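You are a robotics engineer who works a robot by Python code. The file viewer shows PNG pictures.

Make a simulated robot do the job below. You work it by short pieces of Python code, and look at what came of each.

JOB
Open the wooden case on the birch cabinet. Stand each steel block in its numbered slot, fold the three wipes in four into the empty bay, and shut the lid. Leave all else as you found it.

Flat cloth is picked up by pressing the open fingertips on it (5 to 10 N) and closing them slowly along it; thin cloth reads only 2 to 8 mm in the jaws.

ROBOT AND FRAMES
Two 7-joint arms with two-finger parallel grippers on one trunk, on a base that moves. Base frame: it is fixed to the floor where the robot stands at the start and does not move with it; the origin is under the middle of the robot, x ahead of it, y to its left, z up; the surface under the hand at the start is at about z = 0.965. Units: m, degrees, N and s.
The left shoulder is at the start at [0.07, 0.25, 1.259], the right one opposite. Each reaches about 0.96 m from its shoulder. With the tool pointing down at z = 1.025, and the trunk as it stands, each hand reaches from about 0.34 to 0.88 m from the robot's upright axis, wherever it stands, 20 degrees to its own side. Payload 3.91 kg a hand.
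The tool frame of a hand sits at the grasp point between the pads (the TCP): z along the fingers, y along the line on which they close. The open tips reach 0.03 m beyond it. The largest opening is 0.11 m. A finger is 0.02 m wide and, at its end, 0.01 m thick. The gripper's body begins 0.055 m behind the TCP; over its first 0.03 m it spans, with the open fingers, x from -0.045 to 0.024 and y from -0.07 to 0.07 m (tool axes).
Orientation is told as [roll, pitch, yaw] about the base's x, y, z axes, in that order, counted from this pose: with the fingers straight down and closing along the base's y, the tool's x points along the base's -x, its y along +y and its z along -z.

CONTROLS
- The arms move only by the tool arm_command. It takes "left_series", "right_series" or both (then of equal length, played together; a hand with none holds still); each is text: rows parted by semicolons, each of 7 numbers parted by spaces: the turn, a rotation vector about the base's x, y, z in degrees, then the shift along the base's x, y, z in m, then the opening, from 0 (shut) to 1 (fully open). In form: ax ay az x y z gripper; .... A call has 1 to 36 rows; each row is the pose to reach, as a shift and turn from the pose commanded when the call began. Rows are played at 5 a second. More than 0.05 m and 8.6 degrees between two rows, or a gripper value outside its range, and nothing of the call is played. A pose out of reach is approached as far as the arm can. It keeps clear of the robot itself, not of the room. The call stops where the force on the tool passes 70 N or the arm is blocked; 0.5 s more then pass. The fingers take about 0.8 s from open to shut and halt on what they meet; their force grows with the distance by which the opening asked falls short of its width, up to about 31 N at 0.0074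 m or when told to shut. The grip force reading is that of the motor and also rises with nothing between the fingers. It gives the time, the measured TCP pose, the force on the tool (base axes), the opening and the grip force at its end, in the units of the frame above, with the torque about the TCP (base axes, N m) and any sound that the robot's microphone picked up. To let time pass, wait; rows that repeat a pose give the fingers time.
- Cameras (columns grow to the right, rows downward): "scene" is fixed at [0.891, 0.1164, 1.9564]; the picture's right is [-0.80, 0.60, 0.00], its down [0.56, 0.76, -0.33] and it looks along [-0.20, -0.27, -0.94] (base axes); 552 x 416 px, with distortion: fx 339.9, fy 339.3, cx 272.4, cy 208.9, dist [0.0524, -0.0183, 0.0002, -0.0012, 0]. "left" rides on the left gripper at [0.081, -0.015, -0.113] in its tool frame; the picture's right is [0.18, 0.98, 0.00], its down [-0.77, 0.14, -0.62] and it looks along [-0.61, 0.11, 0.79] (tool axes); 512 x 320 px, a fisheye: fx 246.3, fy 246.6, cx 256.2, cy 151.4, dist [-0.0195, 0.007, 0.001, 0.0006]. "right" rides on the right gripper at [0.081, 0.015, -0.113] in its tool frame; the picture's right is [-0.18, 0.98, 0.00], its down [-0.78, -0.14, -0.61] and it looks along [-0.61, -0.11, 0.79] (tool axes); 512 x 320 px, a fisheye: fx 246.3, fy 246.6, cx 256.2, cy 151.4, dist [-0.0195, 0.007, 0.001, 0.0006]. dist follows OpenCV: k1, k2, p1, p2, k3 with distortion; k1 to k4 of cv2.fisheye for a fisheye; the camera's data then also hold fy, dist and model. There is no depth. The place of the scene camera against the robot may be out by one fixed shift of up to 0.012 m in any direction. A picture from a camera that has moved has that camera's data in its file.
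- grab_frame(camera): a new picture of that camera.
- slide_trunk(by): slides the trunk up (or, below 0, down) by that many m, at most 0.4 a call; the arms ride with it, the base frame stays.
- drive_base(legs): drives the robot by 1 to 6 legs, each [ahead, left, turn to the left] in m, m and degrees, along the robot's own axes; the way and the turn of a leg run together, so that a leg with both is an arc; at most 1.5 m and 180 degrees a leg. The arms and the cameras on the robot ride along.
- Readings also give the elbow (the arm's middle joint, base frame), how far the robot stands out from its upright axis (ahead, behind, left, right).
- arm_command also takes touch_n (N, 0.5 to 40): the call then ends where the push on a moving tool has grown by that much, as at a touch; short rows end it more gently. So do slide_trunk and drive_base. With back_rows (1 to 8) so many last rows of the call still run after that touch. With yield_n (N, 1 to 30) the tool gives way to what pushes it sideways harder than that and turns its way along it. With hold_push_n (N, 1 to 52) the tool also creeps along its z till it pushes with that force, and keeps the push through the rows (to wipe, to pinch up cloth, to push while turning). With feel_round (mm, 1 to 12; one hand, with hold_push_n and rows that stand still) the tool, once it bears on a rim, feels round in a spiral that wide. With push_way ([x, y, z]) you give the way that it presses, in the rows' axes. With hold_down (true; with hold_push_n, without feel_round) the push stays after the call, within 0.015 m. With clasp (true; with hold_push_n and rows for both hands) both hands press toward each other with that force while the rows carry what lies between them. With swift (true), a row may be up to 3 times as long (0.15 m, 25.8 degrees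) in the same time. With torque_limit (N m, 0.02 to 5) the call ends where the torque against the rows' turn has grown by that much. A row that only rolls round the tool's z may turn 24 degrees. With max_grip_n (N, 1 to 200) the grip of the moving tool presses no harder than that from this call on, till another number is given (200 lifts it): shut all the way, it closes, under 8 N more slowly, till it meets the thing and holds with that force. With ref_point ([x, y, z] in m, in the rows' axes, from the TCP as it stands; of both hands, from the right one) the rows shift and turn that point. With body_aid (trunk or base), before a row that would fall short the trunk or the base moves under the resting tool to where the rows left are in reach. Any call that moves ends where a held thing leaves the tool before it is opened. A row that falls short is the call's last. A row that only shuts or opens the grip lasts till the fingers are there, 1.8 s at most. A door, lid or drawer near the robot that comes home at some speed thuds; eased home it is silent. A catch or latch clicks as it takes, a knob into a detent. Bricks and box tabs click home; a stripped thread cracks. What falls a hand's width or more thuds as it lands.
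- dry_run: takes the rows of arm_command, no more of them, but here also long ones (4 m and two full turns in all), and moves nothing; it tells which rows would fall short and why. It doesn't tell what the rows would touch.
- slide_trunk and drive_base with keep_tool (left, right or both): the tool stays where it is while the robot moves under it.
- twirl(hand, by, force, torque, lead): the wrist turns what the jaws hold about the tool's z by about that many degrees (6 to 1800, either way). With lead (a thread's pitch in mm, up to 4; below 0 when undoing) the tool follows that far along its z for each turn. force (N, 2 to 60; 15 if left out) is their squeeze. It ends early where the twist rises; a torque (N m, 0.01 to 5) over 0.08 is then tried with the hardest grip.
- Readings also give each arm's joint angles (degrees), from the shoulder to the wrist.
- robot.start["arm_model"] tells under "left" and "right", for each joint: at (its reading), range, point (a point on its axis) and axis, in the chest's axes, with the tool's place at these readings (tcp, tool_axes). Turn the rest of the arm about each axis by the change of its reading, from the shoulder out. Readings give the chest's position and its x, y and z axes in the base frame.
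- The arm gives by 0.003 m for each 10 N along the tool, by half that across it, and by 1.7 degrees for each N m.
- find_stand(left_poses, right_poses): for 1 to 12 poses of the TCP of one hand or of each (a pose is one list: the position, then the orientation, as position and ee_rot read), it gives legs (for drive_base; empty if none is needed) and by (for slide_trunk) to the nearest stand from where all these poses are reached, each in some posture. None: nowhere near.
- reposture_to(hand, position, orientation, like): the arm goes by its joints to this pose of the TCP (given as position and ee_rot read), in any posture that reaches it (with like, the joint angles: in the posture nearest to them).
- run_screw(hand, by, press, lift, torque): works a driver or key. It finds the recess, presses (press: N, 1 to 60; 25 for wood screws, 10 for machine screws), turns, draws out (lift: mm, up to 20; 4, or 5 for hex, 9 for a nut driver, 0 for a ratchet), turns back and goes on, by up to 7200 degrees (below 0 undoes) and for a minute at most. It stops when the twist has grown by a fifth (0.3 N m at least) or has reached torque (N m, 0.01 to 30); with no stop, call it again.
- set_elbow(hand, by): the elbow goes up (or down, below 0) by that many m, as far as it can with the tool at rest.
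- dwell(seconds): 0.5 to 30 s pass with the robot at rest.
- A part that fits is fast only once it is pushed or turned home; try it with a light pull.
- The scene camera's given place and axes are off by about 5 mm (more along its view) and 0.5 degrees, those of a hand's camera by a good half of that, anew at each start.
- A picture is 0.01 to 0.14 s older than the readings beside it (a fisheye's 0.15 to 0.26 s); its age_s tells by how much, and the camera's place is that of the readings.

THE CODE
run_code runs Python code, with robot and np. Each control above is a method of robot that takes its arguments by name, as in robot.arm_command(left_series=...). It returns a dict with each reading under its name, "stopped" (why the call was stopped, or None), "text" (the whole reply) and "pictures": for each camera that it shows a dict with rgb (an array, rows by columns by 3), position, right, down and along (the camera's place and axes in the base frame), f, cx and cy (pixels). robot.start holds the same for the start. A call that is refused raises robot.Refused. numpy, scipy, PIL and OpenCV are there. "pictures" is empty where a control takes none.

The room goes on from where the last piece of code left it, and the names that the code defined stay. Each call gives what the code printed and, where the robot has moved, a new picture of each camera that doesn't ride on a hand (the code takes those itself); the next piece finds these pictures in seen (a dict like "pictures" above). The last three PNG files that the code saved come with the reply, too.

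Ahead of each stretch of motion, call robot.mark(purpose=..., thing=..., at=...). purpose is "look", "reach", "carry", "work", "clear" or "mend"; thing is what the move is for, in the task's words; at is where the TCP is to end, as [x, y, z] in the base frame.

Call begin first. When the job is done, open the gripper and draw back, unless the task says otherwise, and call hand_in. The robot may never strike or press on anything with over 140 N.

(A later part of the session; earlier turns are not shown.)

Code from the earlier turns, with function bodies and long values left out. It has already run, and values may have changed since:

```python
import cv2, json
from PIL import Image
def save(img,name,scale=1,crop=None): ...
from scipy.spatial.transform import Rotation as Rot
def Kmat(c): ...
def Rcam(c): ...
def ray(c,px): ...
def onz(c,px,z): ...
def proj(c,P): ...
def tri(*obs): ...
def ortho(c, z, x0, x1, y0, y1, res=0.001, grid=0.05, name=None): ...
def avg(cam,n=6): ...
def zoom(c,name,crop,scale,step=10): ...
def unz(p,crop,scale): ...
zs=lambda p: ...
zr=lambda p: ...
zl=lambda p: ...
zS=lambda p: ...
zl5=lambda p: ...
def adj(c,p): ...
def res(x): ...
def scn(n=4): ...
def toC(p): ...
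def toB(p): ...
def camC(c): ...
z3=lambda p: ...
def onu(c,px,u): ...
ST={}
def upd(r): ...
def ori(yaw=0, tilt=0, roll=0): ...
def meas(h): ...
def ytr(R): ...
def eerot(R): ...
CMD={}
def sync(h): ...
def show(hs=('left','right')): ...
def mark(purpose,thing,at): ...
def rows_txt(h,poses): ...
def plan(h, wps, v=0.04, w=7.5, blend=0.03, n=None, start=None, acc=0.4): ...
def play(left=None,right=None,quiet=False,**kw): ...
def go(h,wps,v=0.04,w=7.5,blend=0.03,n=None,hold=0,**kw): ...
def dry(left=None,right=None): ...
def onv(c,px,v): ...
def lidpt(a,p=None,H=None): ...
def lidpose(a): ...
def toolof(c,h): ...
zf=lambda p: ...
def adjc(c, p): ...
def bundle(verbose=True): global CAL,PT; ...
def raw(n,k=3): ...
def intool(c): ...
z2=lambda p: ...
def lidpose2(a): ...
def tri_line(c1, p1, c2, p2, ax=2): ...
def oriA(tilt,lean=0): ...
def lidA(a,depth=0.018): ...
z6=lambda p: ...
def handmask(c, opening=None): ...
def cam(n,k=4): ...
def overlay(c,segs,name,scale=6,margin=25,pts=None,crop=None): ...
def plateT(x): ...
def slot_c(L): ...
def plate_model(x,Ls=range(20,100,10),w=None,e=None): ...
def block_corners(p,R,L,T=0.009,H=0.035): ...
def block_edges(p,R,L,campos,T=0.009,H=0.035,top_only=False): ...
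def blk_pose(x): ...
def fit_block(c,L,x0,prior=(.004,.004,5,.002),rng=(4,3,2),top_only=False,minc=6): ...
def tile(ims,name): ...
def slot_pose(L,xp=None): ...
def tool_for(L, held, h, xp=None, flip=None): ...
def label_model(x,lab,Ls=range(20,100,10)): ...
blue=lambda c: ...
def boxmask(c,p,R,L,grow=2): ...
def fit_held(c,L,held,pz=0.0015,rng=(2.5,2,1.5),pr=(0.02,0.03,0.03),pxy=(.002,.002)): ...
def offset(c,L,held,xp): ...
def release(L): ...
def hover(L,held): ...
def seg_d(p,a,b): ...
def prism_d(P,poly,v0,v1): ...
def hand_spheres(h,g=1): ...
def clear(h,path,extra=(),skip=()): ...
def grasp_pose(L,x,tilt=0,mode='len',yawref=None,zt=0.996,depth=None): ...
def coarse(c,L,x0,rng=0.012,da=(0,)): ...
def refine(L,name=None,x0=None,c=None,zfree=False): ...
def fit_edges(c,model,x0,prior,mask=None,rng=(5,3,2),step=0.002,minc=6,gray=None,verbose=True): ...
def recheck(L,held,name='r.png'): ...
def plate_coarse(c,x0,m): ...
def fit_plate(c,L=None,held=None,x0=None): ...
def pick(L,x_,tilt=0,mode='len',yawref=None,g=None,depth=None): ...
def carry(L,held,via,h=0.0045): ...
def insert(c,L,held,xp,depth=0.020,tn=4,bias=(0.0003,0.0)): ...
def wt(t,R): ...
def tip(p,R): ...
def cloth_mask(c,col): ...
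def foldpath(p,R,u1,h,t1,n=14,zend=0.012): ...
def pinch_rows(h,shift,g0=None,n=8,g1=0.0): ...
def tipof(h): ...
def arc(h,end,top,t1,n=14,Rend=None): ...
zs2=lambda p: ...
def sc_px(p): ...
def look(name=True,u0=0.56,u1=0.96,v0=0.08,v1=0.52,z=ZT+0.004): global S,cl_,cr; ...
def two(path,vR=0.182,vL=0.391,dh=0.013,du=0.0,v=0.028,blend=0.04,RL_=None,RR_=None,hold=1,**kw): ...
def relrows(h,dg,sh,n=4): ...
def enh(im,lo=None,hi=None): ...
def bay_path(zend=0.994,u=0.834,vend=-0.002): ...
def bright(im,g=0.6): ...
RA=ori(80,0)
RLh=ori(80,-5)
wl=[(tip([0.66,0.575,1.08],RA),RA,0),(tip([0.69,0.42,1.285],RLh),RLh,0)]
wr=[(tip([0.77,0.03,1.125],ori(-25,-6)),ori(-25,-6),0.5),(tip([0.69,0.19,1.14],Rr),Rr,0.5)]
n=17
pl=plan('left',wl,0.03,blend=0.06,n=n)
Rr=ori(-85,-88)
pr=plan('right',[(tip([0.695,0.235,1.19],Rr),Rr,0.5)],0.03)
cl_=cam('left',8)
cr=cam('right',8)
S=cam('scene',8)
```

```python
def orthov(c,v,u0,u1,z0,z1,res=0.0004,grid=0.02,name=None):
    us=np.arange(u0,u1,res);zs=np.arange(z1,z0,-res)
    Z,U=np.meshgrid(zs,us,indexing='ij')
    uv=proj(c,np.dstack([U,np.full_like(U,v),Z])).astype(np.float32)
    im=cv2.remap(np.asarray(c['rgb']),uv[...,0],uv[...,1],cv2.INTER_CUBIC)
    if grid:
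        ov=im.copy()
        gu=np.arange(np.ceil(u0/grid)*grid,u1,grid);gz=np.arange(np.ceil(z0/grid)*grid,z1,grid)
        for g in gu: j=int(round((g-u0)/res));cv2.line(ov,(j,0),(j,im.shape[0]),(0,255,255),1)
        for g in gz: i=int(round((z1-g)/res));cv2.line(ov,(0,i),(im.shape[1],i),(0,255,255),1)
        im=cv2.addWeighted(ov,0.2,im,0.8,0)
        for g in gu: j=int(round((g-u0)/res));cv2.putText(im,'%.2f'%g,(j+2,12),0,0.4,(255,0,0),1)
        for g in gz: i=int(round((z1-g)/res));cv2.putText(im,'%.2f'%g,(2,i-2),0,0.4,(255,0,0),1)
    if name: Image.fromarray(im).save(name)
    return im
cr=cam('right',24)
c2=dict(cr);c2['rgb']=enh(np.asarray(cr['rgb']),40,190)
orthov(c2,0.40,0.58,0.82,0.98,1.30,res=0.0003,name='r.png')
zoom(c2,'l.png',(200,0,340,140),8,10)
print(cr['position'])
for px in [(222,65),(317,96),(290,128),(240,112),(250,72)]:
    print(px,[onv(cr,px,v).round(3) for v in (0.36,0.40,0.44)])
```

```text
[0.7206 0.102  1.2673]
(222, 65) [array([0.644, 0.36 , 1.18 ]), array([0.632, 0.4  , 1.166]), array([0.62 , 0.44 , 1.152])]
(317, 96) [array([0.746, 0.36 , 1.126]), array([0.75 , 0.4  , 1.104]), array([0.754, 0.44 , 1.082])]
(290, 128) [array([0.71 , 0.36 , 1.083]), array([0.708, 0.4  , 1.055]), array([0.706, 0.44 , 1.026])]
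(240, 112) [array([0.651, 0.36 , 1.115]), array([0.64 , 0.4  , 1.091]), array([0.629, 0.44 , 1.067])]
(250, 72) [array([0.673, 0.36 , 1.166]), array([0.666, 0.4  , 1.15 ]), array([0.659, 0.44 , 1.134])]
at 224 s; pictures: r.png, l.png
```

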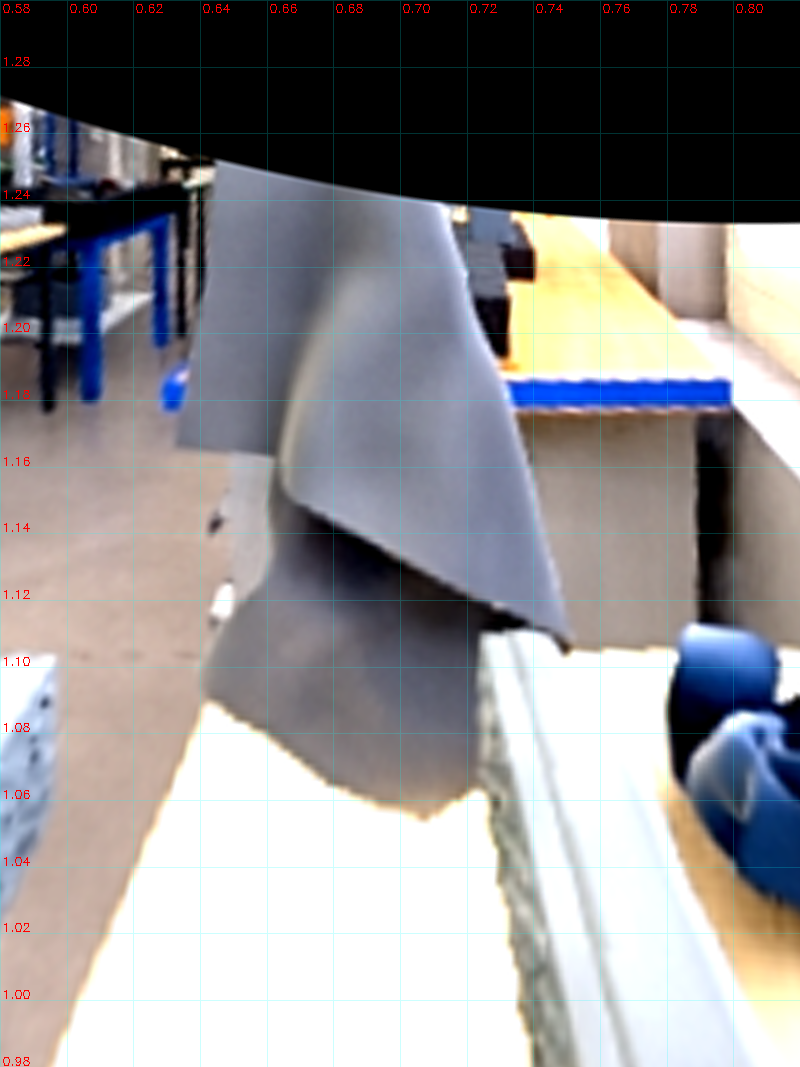

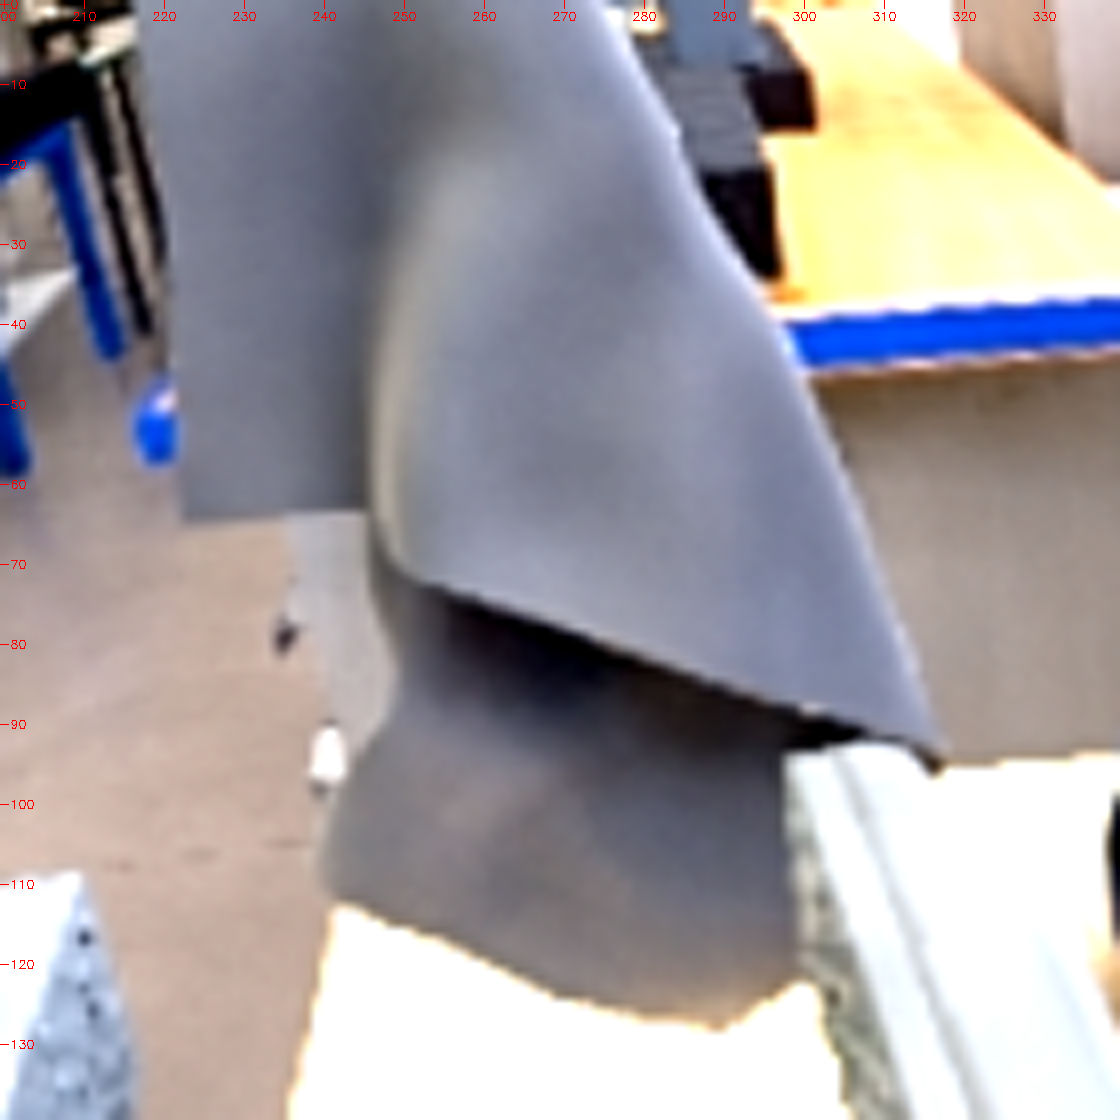

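```python
cl_=cam('left',24);S=cam('scene',24)
def epi(ca,px,cb,im,crop,scale,d0=0.2,d1=0.45,col=(255,0,0)):
    d=ray(ca,px);ds=np.arange(d0,d1,0.02)
    P=np.array(ca['position'])+ds[:,None]*d
    q=(proj(cb,P)-crop[:2]+0.5)*scale
    for k in range(len(q)-1): cv2.line(im,tuple(q[k].astype(int)),tuple(q[k+1].astype(int)),col,1)
    for k in range(0,len(q),2): cv2.putText(im,'%.2f'%P[k,1],tuple(q[k].astype(int)),0,0.35,col,1)
c3=dict(cl_);c3['rgb']=enh(np.asarray(cl_['rgb']),50,215)
crop=(190,0,330,135);im=zoom(c3,None,crop,8,10)
c4=dict(S);c4['rgb']=enh(np.asarray(S['rgb']),50,235)
crop2=(270,265,340,325);im2=zoom(c4,None,crop2,14,10)
for px,col in [((222,65),(255,0,0)),((317,96),(0,160,0)),((290,128),(0,0,255)),((240,112),(255,0,255)),((250,72),(200,120,0))]:
    epi(cr,px,cl_,im,crop,8,0.24,0.46,col);epi(cr,px,S,im2,crop2,14,0.24,0.46,col)
Image.fromarray(im).save('l.png');Image.fromarray(im2).save('s.png')
```

```text
at 224 s; pictures: l.png, s.png
```

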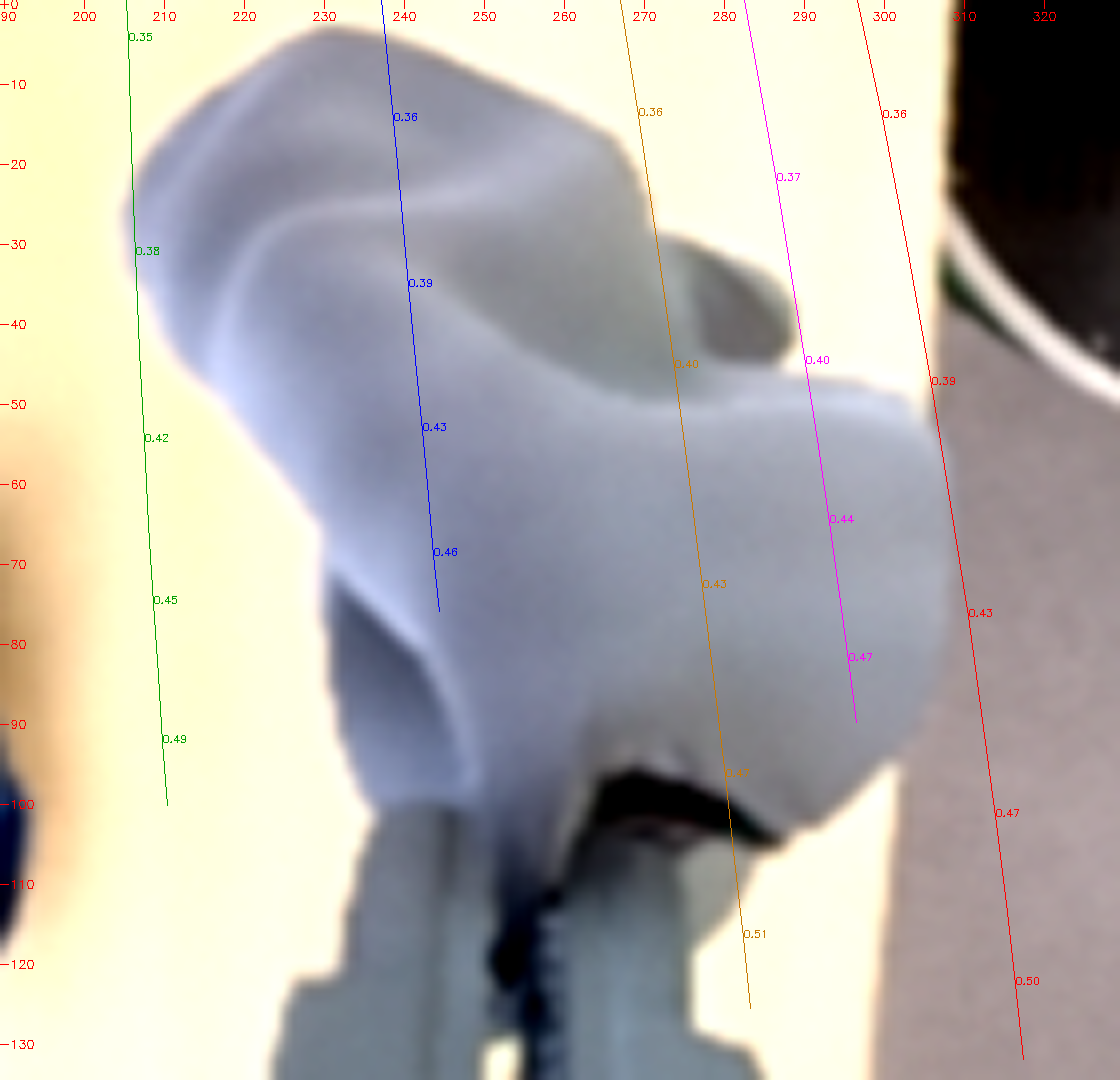

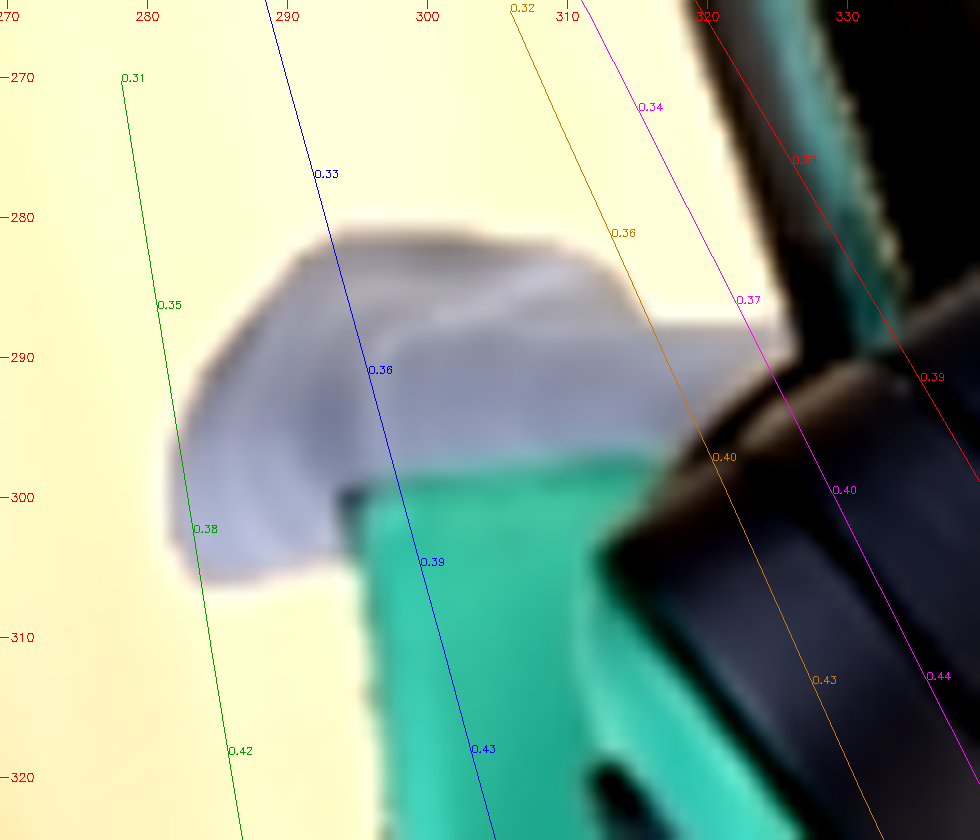

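```python
PB,res_=tri((cr,(222.3,64.6)),(cl_,(305,52)));print(PB,res_)
pL=tipof('left');print(pL)
for yl in (88,95):
  RLn=ori(yl,-5)
  pLn=np.array([0.755,0.42,1.285])
  pl=plan('left',[(tip(pLn,RLn),RLn,0)],0.03)
  print('left',yl);dry(left=pl);clear('left',pl)
  Bn=pLn+Rot.from_euler('z',yl-80,degrees=True).apply(PB-pL);print(Bn)
for yw in (-125,-135,-145,-155):
  for tl in (-60,-80):
    R=ori(yw,tl);d=R[:,2]
    pr=plan('right',[(tip(Bn+[0,0,0.012]-0.05*d,R),R,0.4),(tip(Bn+[0,0,0.012]+0.025*d,R),R,0.4)],0.03)
    print(yw,tl,end=' ');dry(right=pr)
```

```text
[0.6334 0.3988 1.1668] [0.0007, 0.0007]
[0.69  0.42  1.285]
left 88
every row is in reach
left 4 rows; clearance {'rack': (0.027, 3, (-0.022, -0.075, -0.125))}
[0.7019 0.3912 1.1668]
left 95
every row is in reach
left 4 rows; clearance {'rack': (0.028, 3, (0.018, -0.075, -0.125))}
[0.7058 0.3849 1.1668]
-125 -60 every row is in reach
-125 -80 every row is in reach
-135 -60 every row is in reach
-135 -80 every row is in reach
-145 -60 every row is in reach
-145 -80 every row is in reach
-155 -60 every row is in reach
-155 -80 every row is in reach
at 224 s; pictures: scene
```

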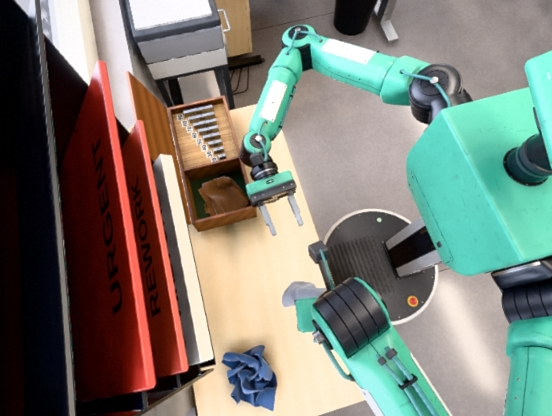

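```python
RLn=ori(92,-5);pLn=np.array([0.74,0.42,1.285])
Bn=pLn+Rot.from_euler('z',12,degrees=True).apply(PB-pL);print(Bn)
Rg=ori(-148,-80);d=Rg[:,2]
wr=[(tip(Bn+[0,0,0.013]-0.035*d,Rg),Rg,0.36)]
n=len(plan('right',wr,0.03))
pl=plan('left',[(tip(pLn,RLn),RLn,0)],0.03,n=n-2);pr=plan('right',wr,0.03,n=n)
dry(left=pl+[pl[-1]]*2,right=pr);clear('right',pr)
mark('reach','gray wipe (second corner)',pr[-1][0])
play(left=pl,right=pr+[pr[-1]]*2)
cl_=cam('left',12);cr=cam('right',12);S=cam('scene',8)
zoom(cl_,'l.png',(170,0,380,150),5,10);zoom(cr,'r.png',(150,0,370,170),5,10);zoom(S,'s.png',(230,190,400,360),5,20);
```

```text
[0.6891 0.3875 1.1668]
every row is in reach
right 10 rows; clearance {}
left p [0.7399 0.4233 1.3113] ytr [92.4 -4.9 -0.2] F [-0.3  0.1 -0.3] T [-0.02 -0.03 -0.03] open 0.004 gf 10.6 q [115.9, 37.6, -87.4, 99.8, 115.3, -99.4, 158.6] elb [0.57 0.76 1.41]
right p [0.634  0.3517 1.188 ] ytr [-148.3  -79.8   -0.8] F [-0.2 -0.2 -0.1] T [-0.01 -0.01 -0.01] open 0.0406 gf 0.1 q [105.6, 12.9, -109.4, 140.4, 8.1, -88.7, -68.1] elb [ 0.65 -0.04  1.36]
  t 227.8 stopped None ["left joints allow a turn about the tool's z of: [330.0, -20.0]", "right joints allow a turn about the tool's z of: [230.0, -110.0]"]
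at 230 s; pictures: scene, l.png, r.png, s.png
```

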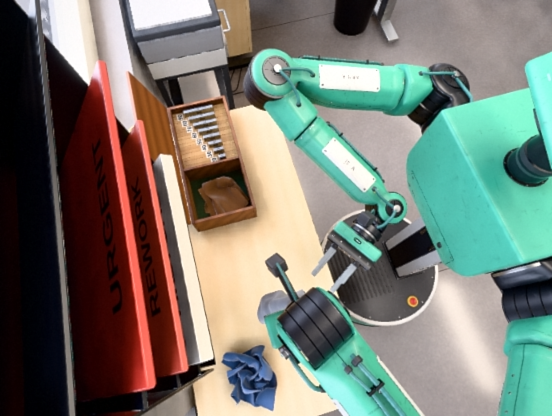

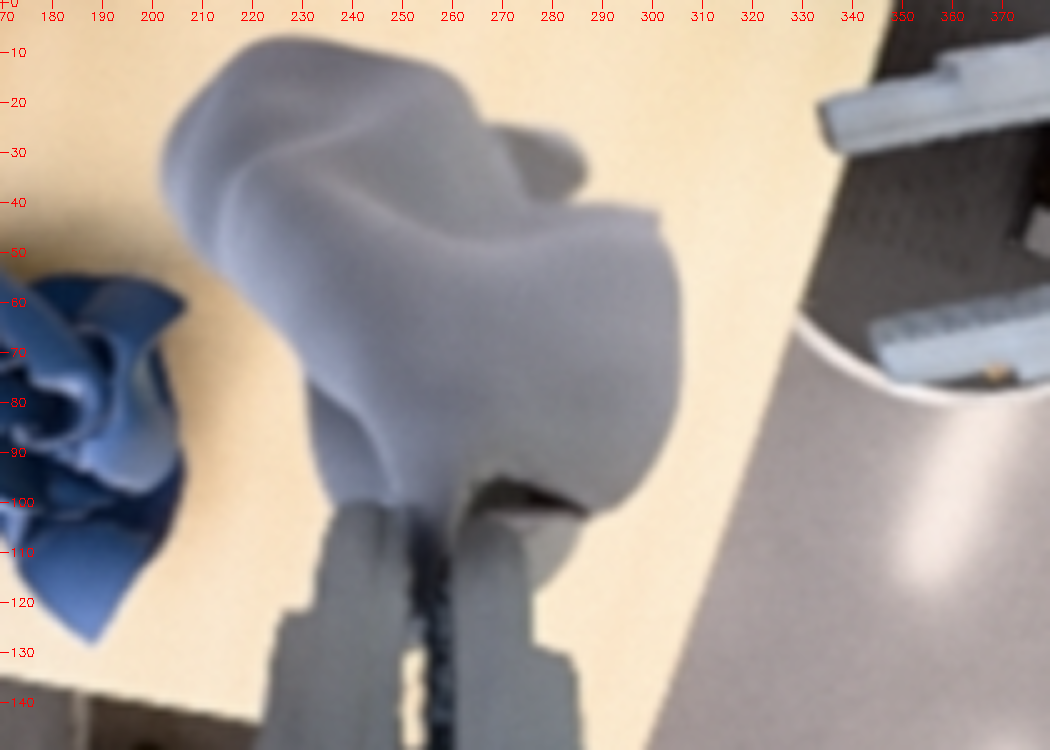

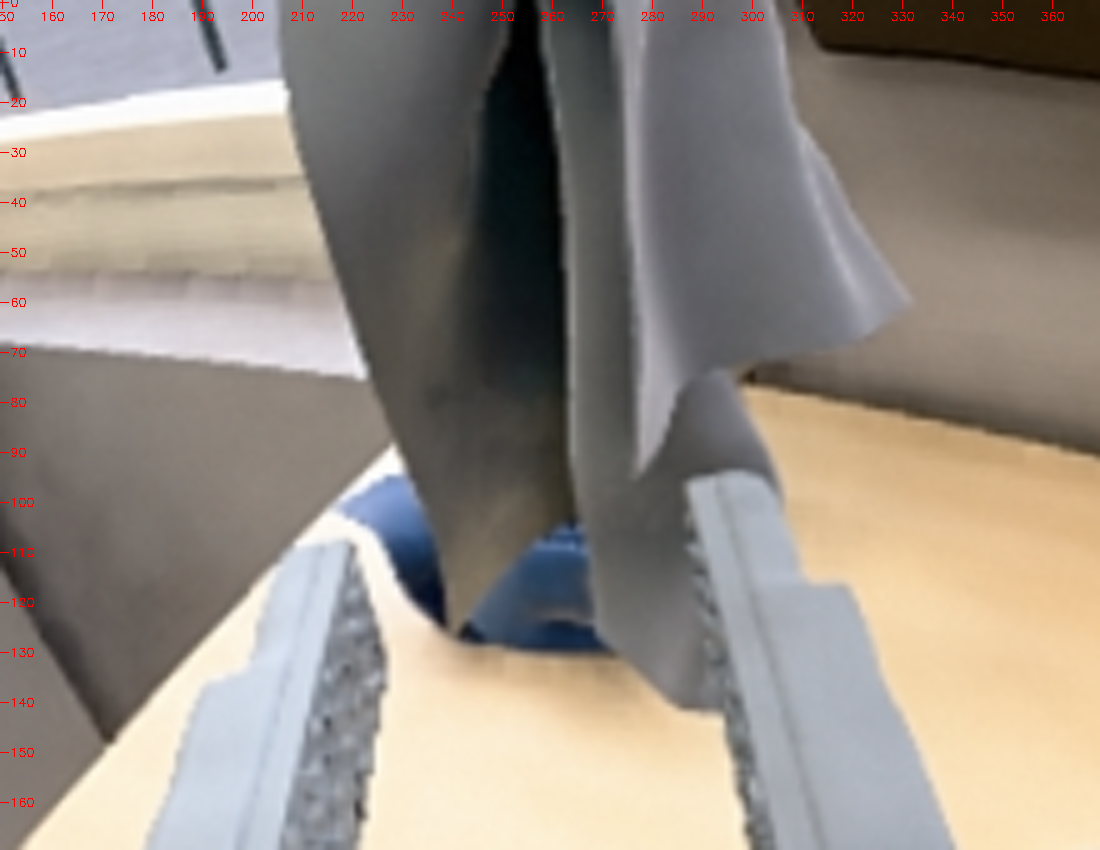

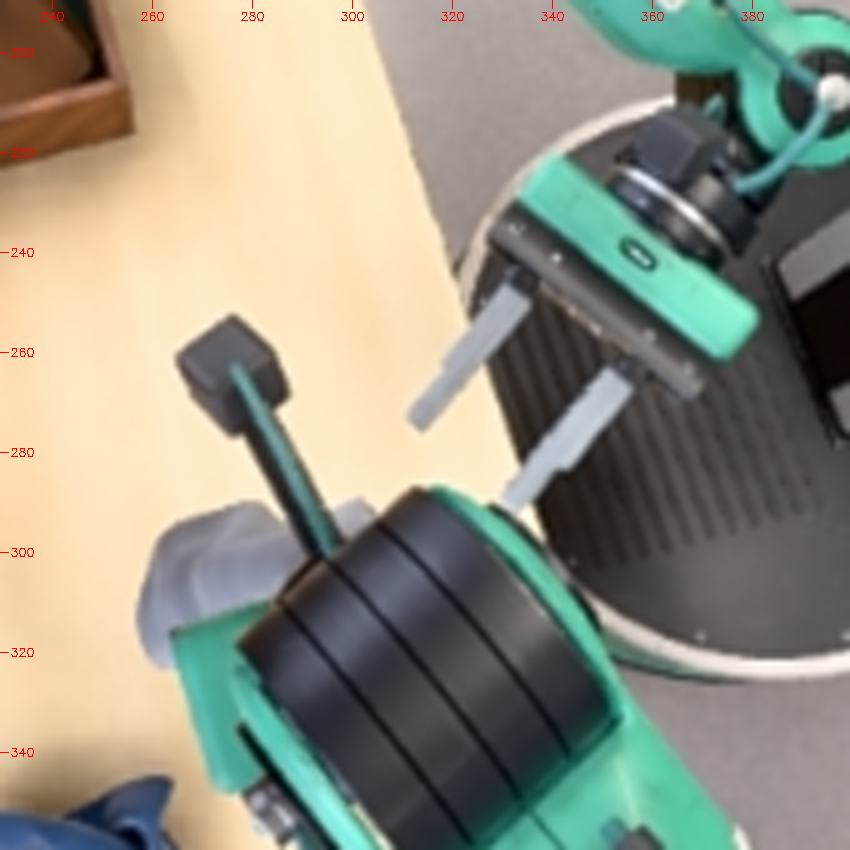

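```python
PB,res_=tri((cr,(277.2,95.3)),(cl_,(301,42)));print(PB,res_)
PB2,res_=tri((cr,(287,76)),(cl_,(277,41)));print(PB2,res_)
p,R=meas('right');print('in tool frame',R.T@(PB-p),R.T@(PB2-p))
# check with the right fingertips as the left camera sees them
for s_ in (1,-1):
    q=p+R@np.array([0.0,s_*(0.0203+0.005),0.03]);print(s_,proj(cl_,q),proj(cr,p+R@np.array([0.01,s_*0.0203,0.03])))
for px in [(241,127),(285,141)]:
    print(px,[(np.array(cr['position'])+ray(cr,px)*t).round(3) for t in (0.26,0.30,0.34)])
c2=dict(cr);c2['rgb']=enh(np.asarray(cr['rgb']),20,190)
zoom(c2,'r.png',(190,0,345,150),7,10);
```

```text
[0.6993 0.3759 1.1681] [0.0015, 0.0015]
[0.7249 0.3801 1.1702] [0.0025, 0.0025]
in tool frame [-0.0075  0.0147  0.0705] [-0.0012  0.0249  0.0936]
1 [335.7523  23.4034] [285.0133  96.0649]
-1 [346.9572  68.5887] [220.2371 106.7357]
(241, 127) [array([0.706, 0.428, 1.111]), array([0.727, 0.449, 1.085]), array([0.749, 0.47 , 1.059])]
(285, 141) [array([0.718, 0.385, 1.093]), array([0.742, 0.399, 1.065]), array([0.766, 0.414, 1.036])]
at 230 s; pictures: r.png
```

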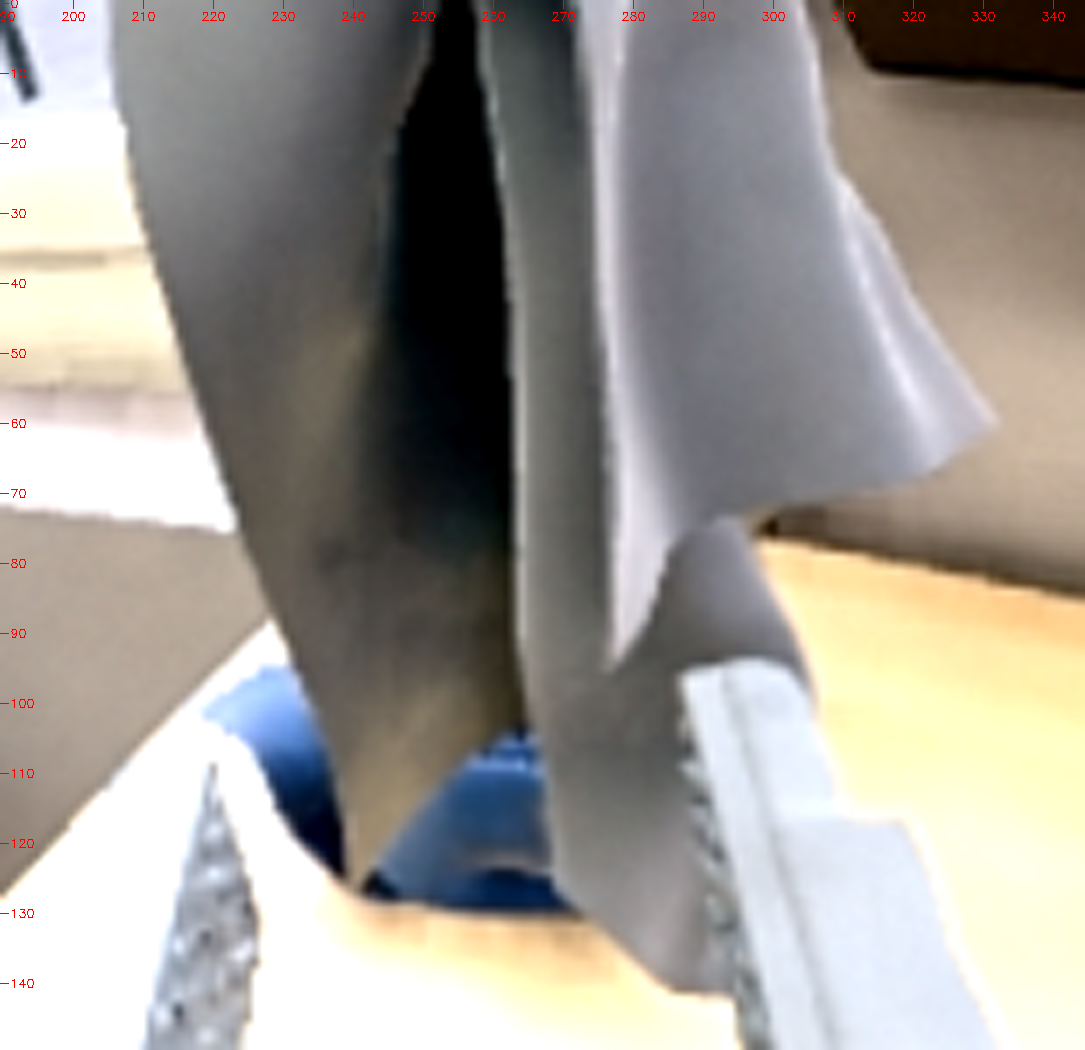

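```python
p,R=meas('right');Rg=CMD['right'][1]
tgt=p+R@np.array([0.0045,0.018,0.0605])
pr=plan('right',[(p+R@np.array([0.004,0.016,0.025]),Rg,0.34),(tgt,Rg,0.32)],0.018)
mark('reach','gray wipe (second corner)',tgt)
play(right=pr+[pr[-1]]*2)
cl_=cam('left',12);cr=cam('right',12)
zoom(cl_,'l.png',(170,0,380,150),5,10);zoom(cr,'r.png',(150,0,370,190),5,10);
```

```text
right p [0.6943 0.367  1.1778] ytr [-148.   -79.7   -0.5] F [-0.6 -0.2 -0.3] T [-0.   -0.05 -0.02] open 0.0347 gf 0.0 q [104.6, 14.8, -110.9, 131.5, 5.9, -78.4, -69.4] elb [ 0.65 -0.06  1.35]
  t 231.3 stopped None ["right joints allow a turn about the tool's z of: [230.0, -110.0]"]
at 231 s; pictures: scene, l.png, r.png
```

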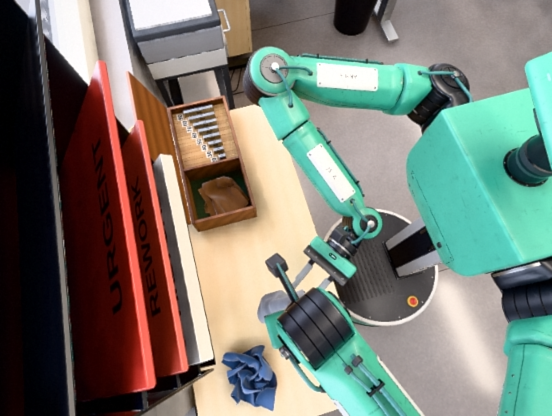

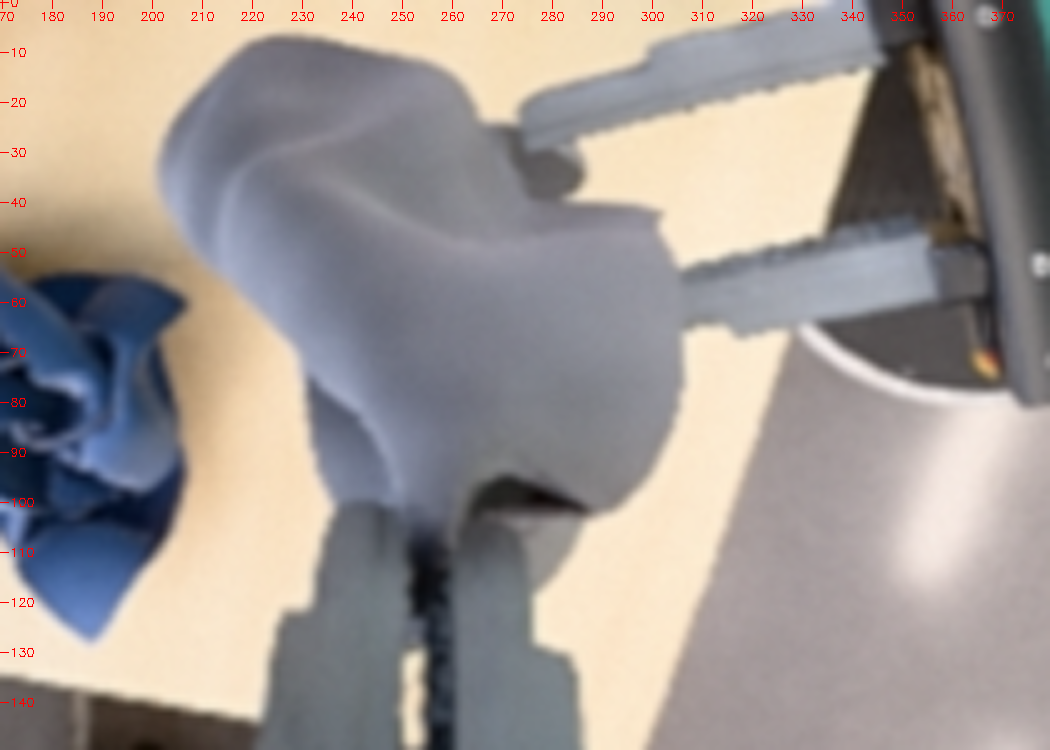

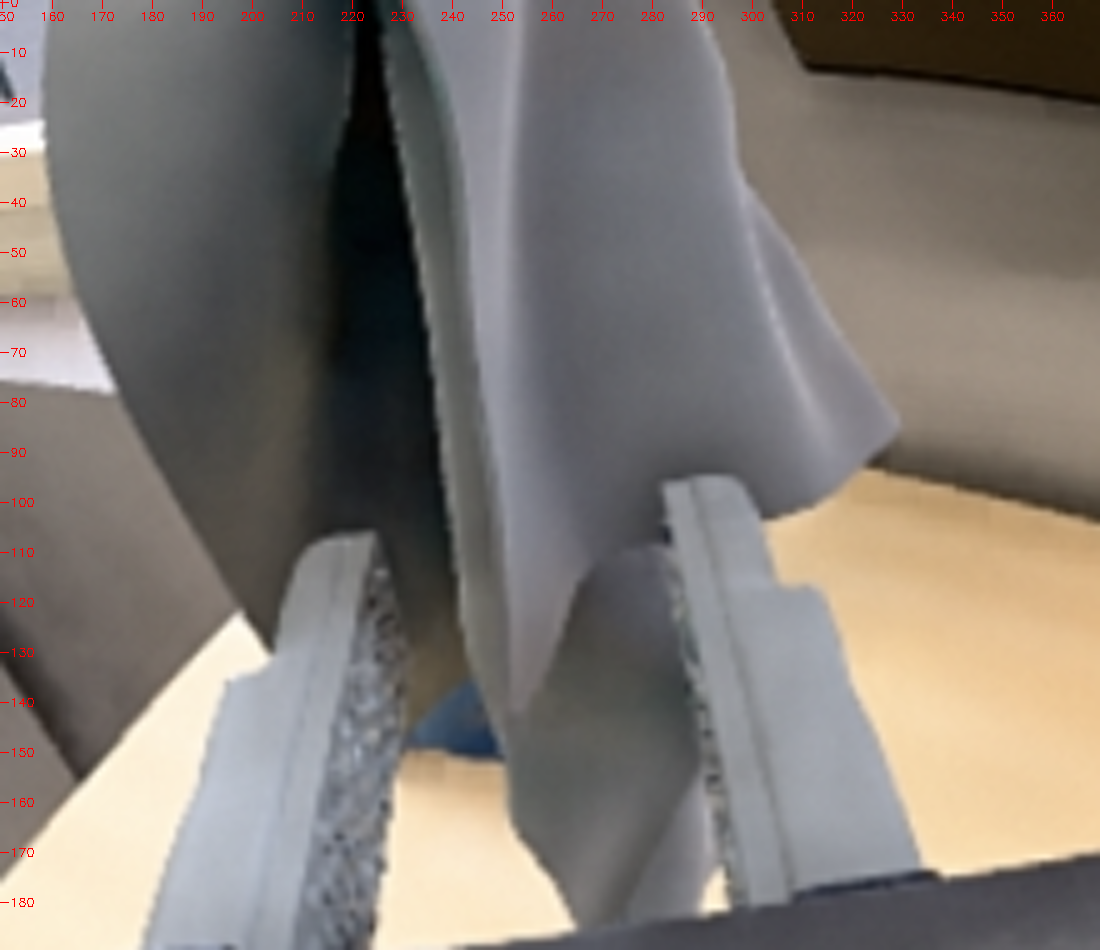

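```python
PB,res_=tri((cr,(252.5,144)),(cl_,(302,42)));p,R=meas('right');print('in tool frame',R.T@(PB-p),res_)
p,R=CMD['right']
play(right=[(p,R,0.0)]*2)
cl_=cam('left',12);cr=cam('right',12)
zoom(cl_,'l.png',(170,0,380,150),5,10);zoom(cr,'r.png',(150,0,370,190),5,10);
```

```text
in tool frame [-0.0076 -0.005   0.0098] [0.0017, 0.0017]
right p [0.6944 0.367  1.1779] ytr [-148.   -79.6   -0.5] F [-0.2 -0.1 -0.3] T [ 0.01 -0.04  0.  ] open 0.0019 gf 31.0 q [104.6, 14.9, -110.9, 131.5, 6.0, -78.3, -69.4] elb [ 0.65 -0.06  1.35]
  t 232.4 stopped None ["right joints allow a turn about the tool's z of: [230.0, -110.0]"]
at 233 s; pictures: scene, l.png, r.png
```

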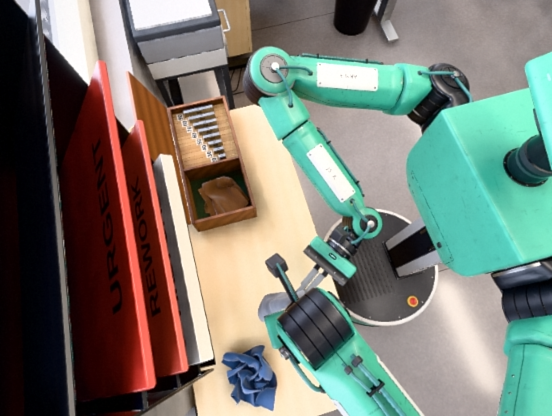

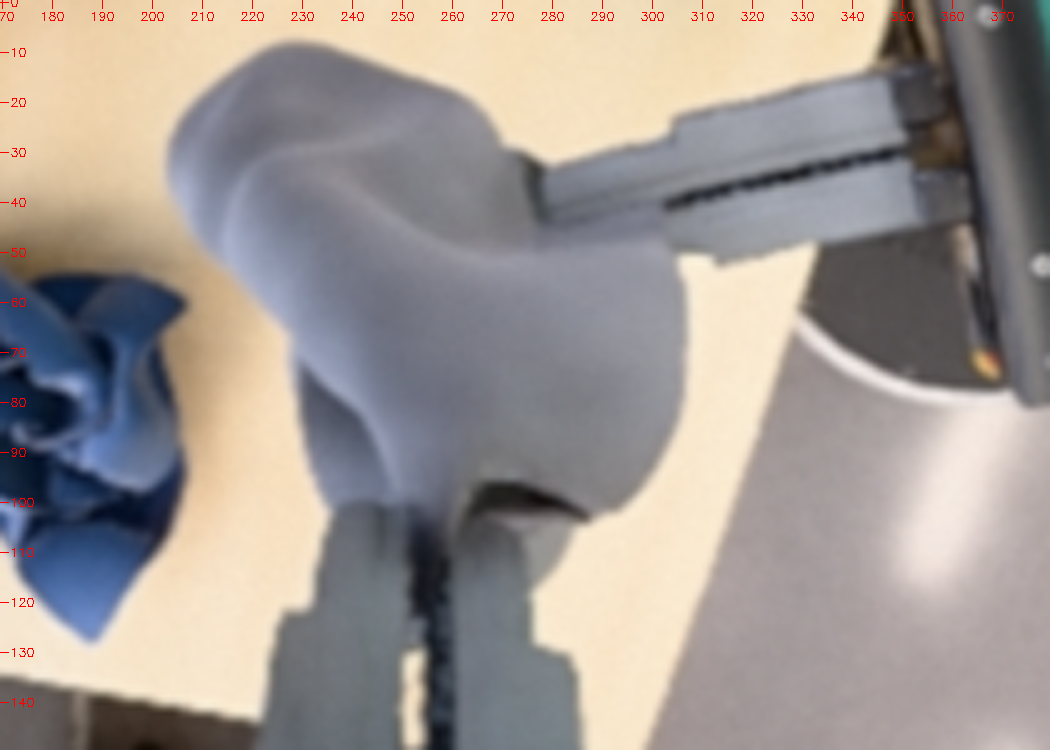

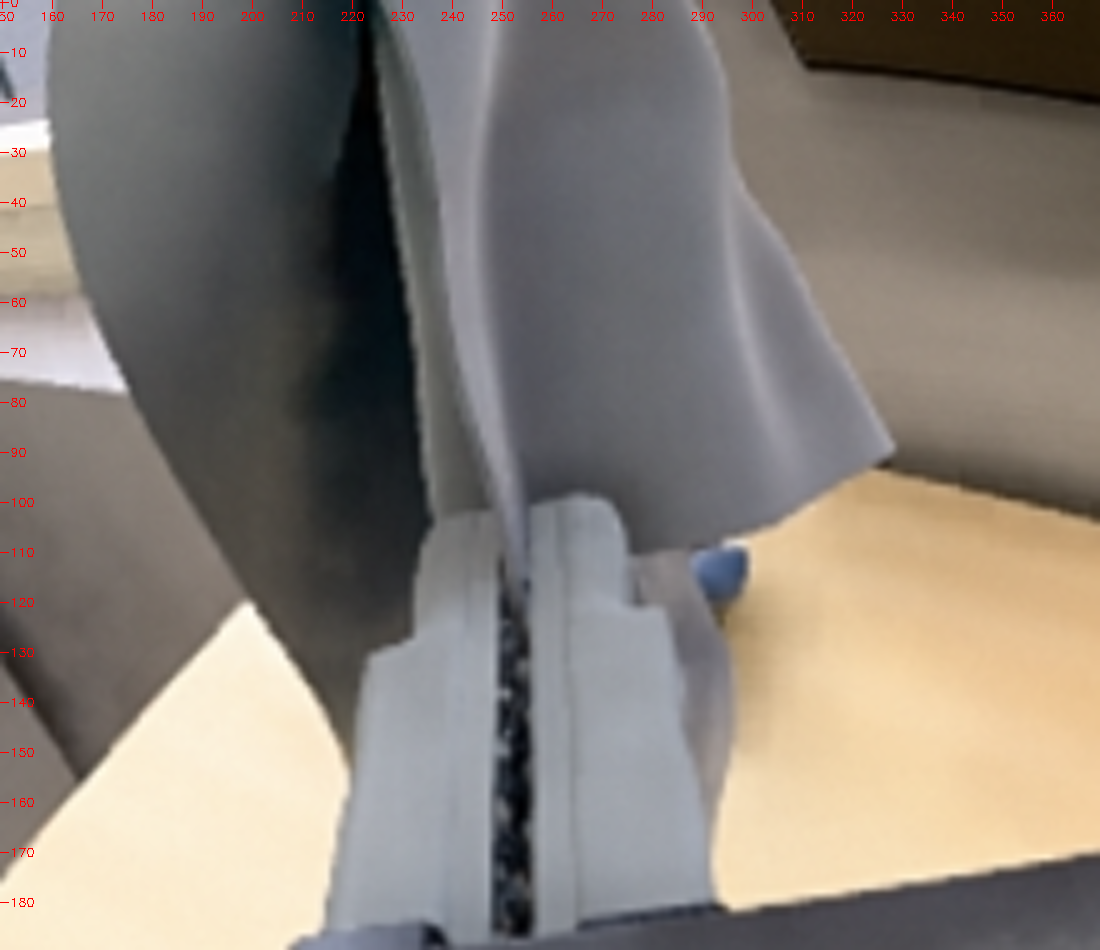

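```python
RLs=ori(82,-10);RRs=ori(-90,-40)
wl=[(tip([0.68,0.385,1.262],RLs),RLs,0)];wr=[(tip([0.68,0.245,1.258],RRs),RRs,0)]
n=max(len(plan('left',wl,0.03)),len(plan('right',wr,0.03)))
pl=plan('left',wl,0.03,n=n);pr=plan('right',wr,0.03,n=n)
def gap(pl,pr):
    best=(9,)
    for i,((p,R,_),(q,Q,_)) in enumerate(zip(pl,pr)):
        for a,ra in hand_spheres('left')+[((0,0,0.02),0.015),((0,0,-0.02),0.015)]:
            for b,rb in hand_spheres('right')+[((0,0,0.02),0.015),((0,0,-0.02),0.015)]:
                d=np.linalg.norm(p+R@np.array(a)-q-Q@np.array(b))-ra-rb
                if d<best[0]: best=(round(d,3),i,a,b)
    print('hand gap',best,'tips',[round(float(np.linalg.norm(p+0.03*R[:,2]-q-0.03*Q[:,2])),3) for (p,R,_),(q,Q,_) in zip(pl,pr)])
gap(pl,pr);dry(left=pl,right=pr)
mark('work','gray wipe (spread by two corners)',pr[-1][0])
play(left=pl+[pl[-1]],right=pr)
cl_=cam('left',12);cr=cam('right',12);S=cam('scene',8)
zoom(cl_,'l.png',(130,0,400,170),4,10);zoom(cr,'r.png',(120,0,390,190),4,10);zoom(S,'s.png',(230,170,400,340),5,20);
```

```text
hand gap (np.float64(0.056), 8, (0.081, -0.015, -0.113), (0.081, 0.015, -0.113)) tips [0.113, 0.107, 0.102, 0.1, 0.1, 0.103, 0.108, 0.115, 0.124, 0.135, 0.14]
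every row is in reach
left p [0.6807 0.3911 1.2889] ytr [ 82.4 -10.    0.1] F [-0.3  0.1  0.1] T [-0.03 -0.02  0.  ] open 0.004 gf 11.2 q [113.0, 39.2, -83.8, 110.5, 118.2, -93.3, 158.1] elb [0.57 0.77 1.39]
right p [0.6794 0.2248 1.2775] ytr [-90.4 -39.9  -0.5] F [-0.1  0.2 -0.3] T [-0.   -0.02 -0.07] open 0.0019 gf 30.9 q [155.3, 25.6, -145.6, 116.3, 4.5, 39.0, -72.1] elb [ 0.44 -0.13  1.59]
  t 236.6 stopped None ["left joints allow a turn about the tool's z of: [330.0, -20.0]", "right joints allow a turn about the tool's z of: [240.0, -150.0]"]
at 238 s; pictures: scene, l.png, r.png, s.png
```

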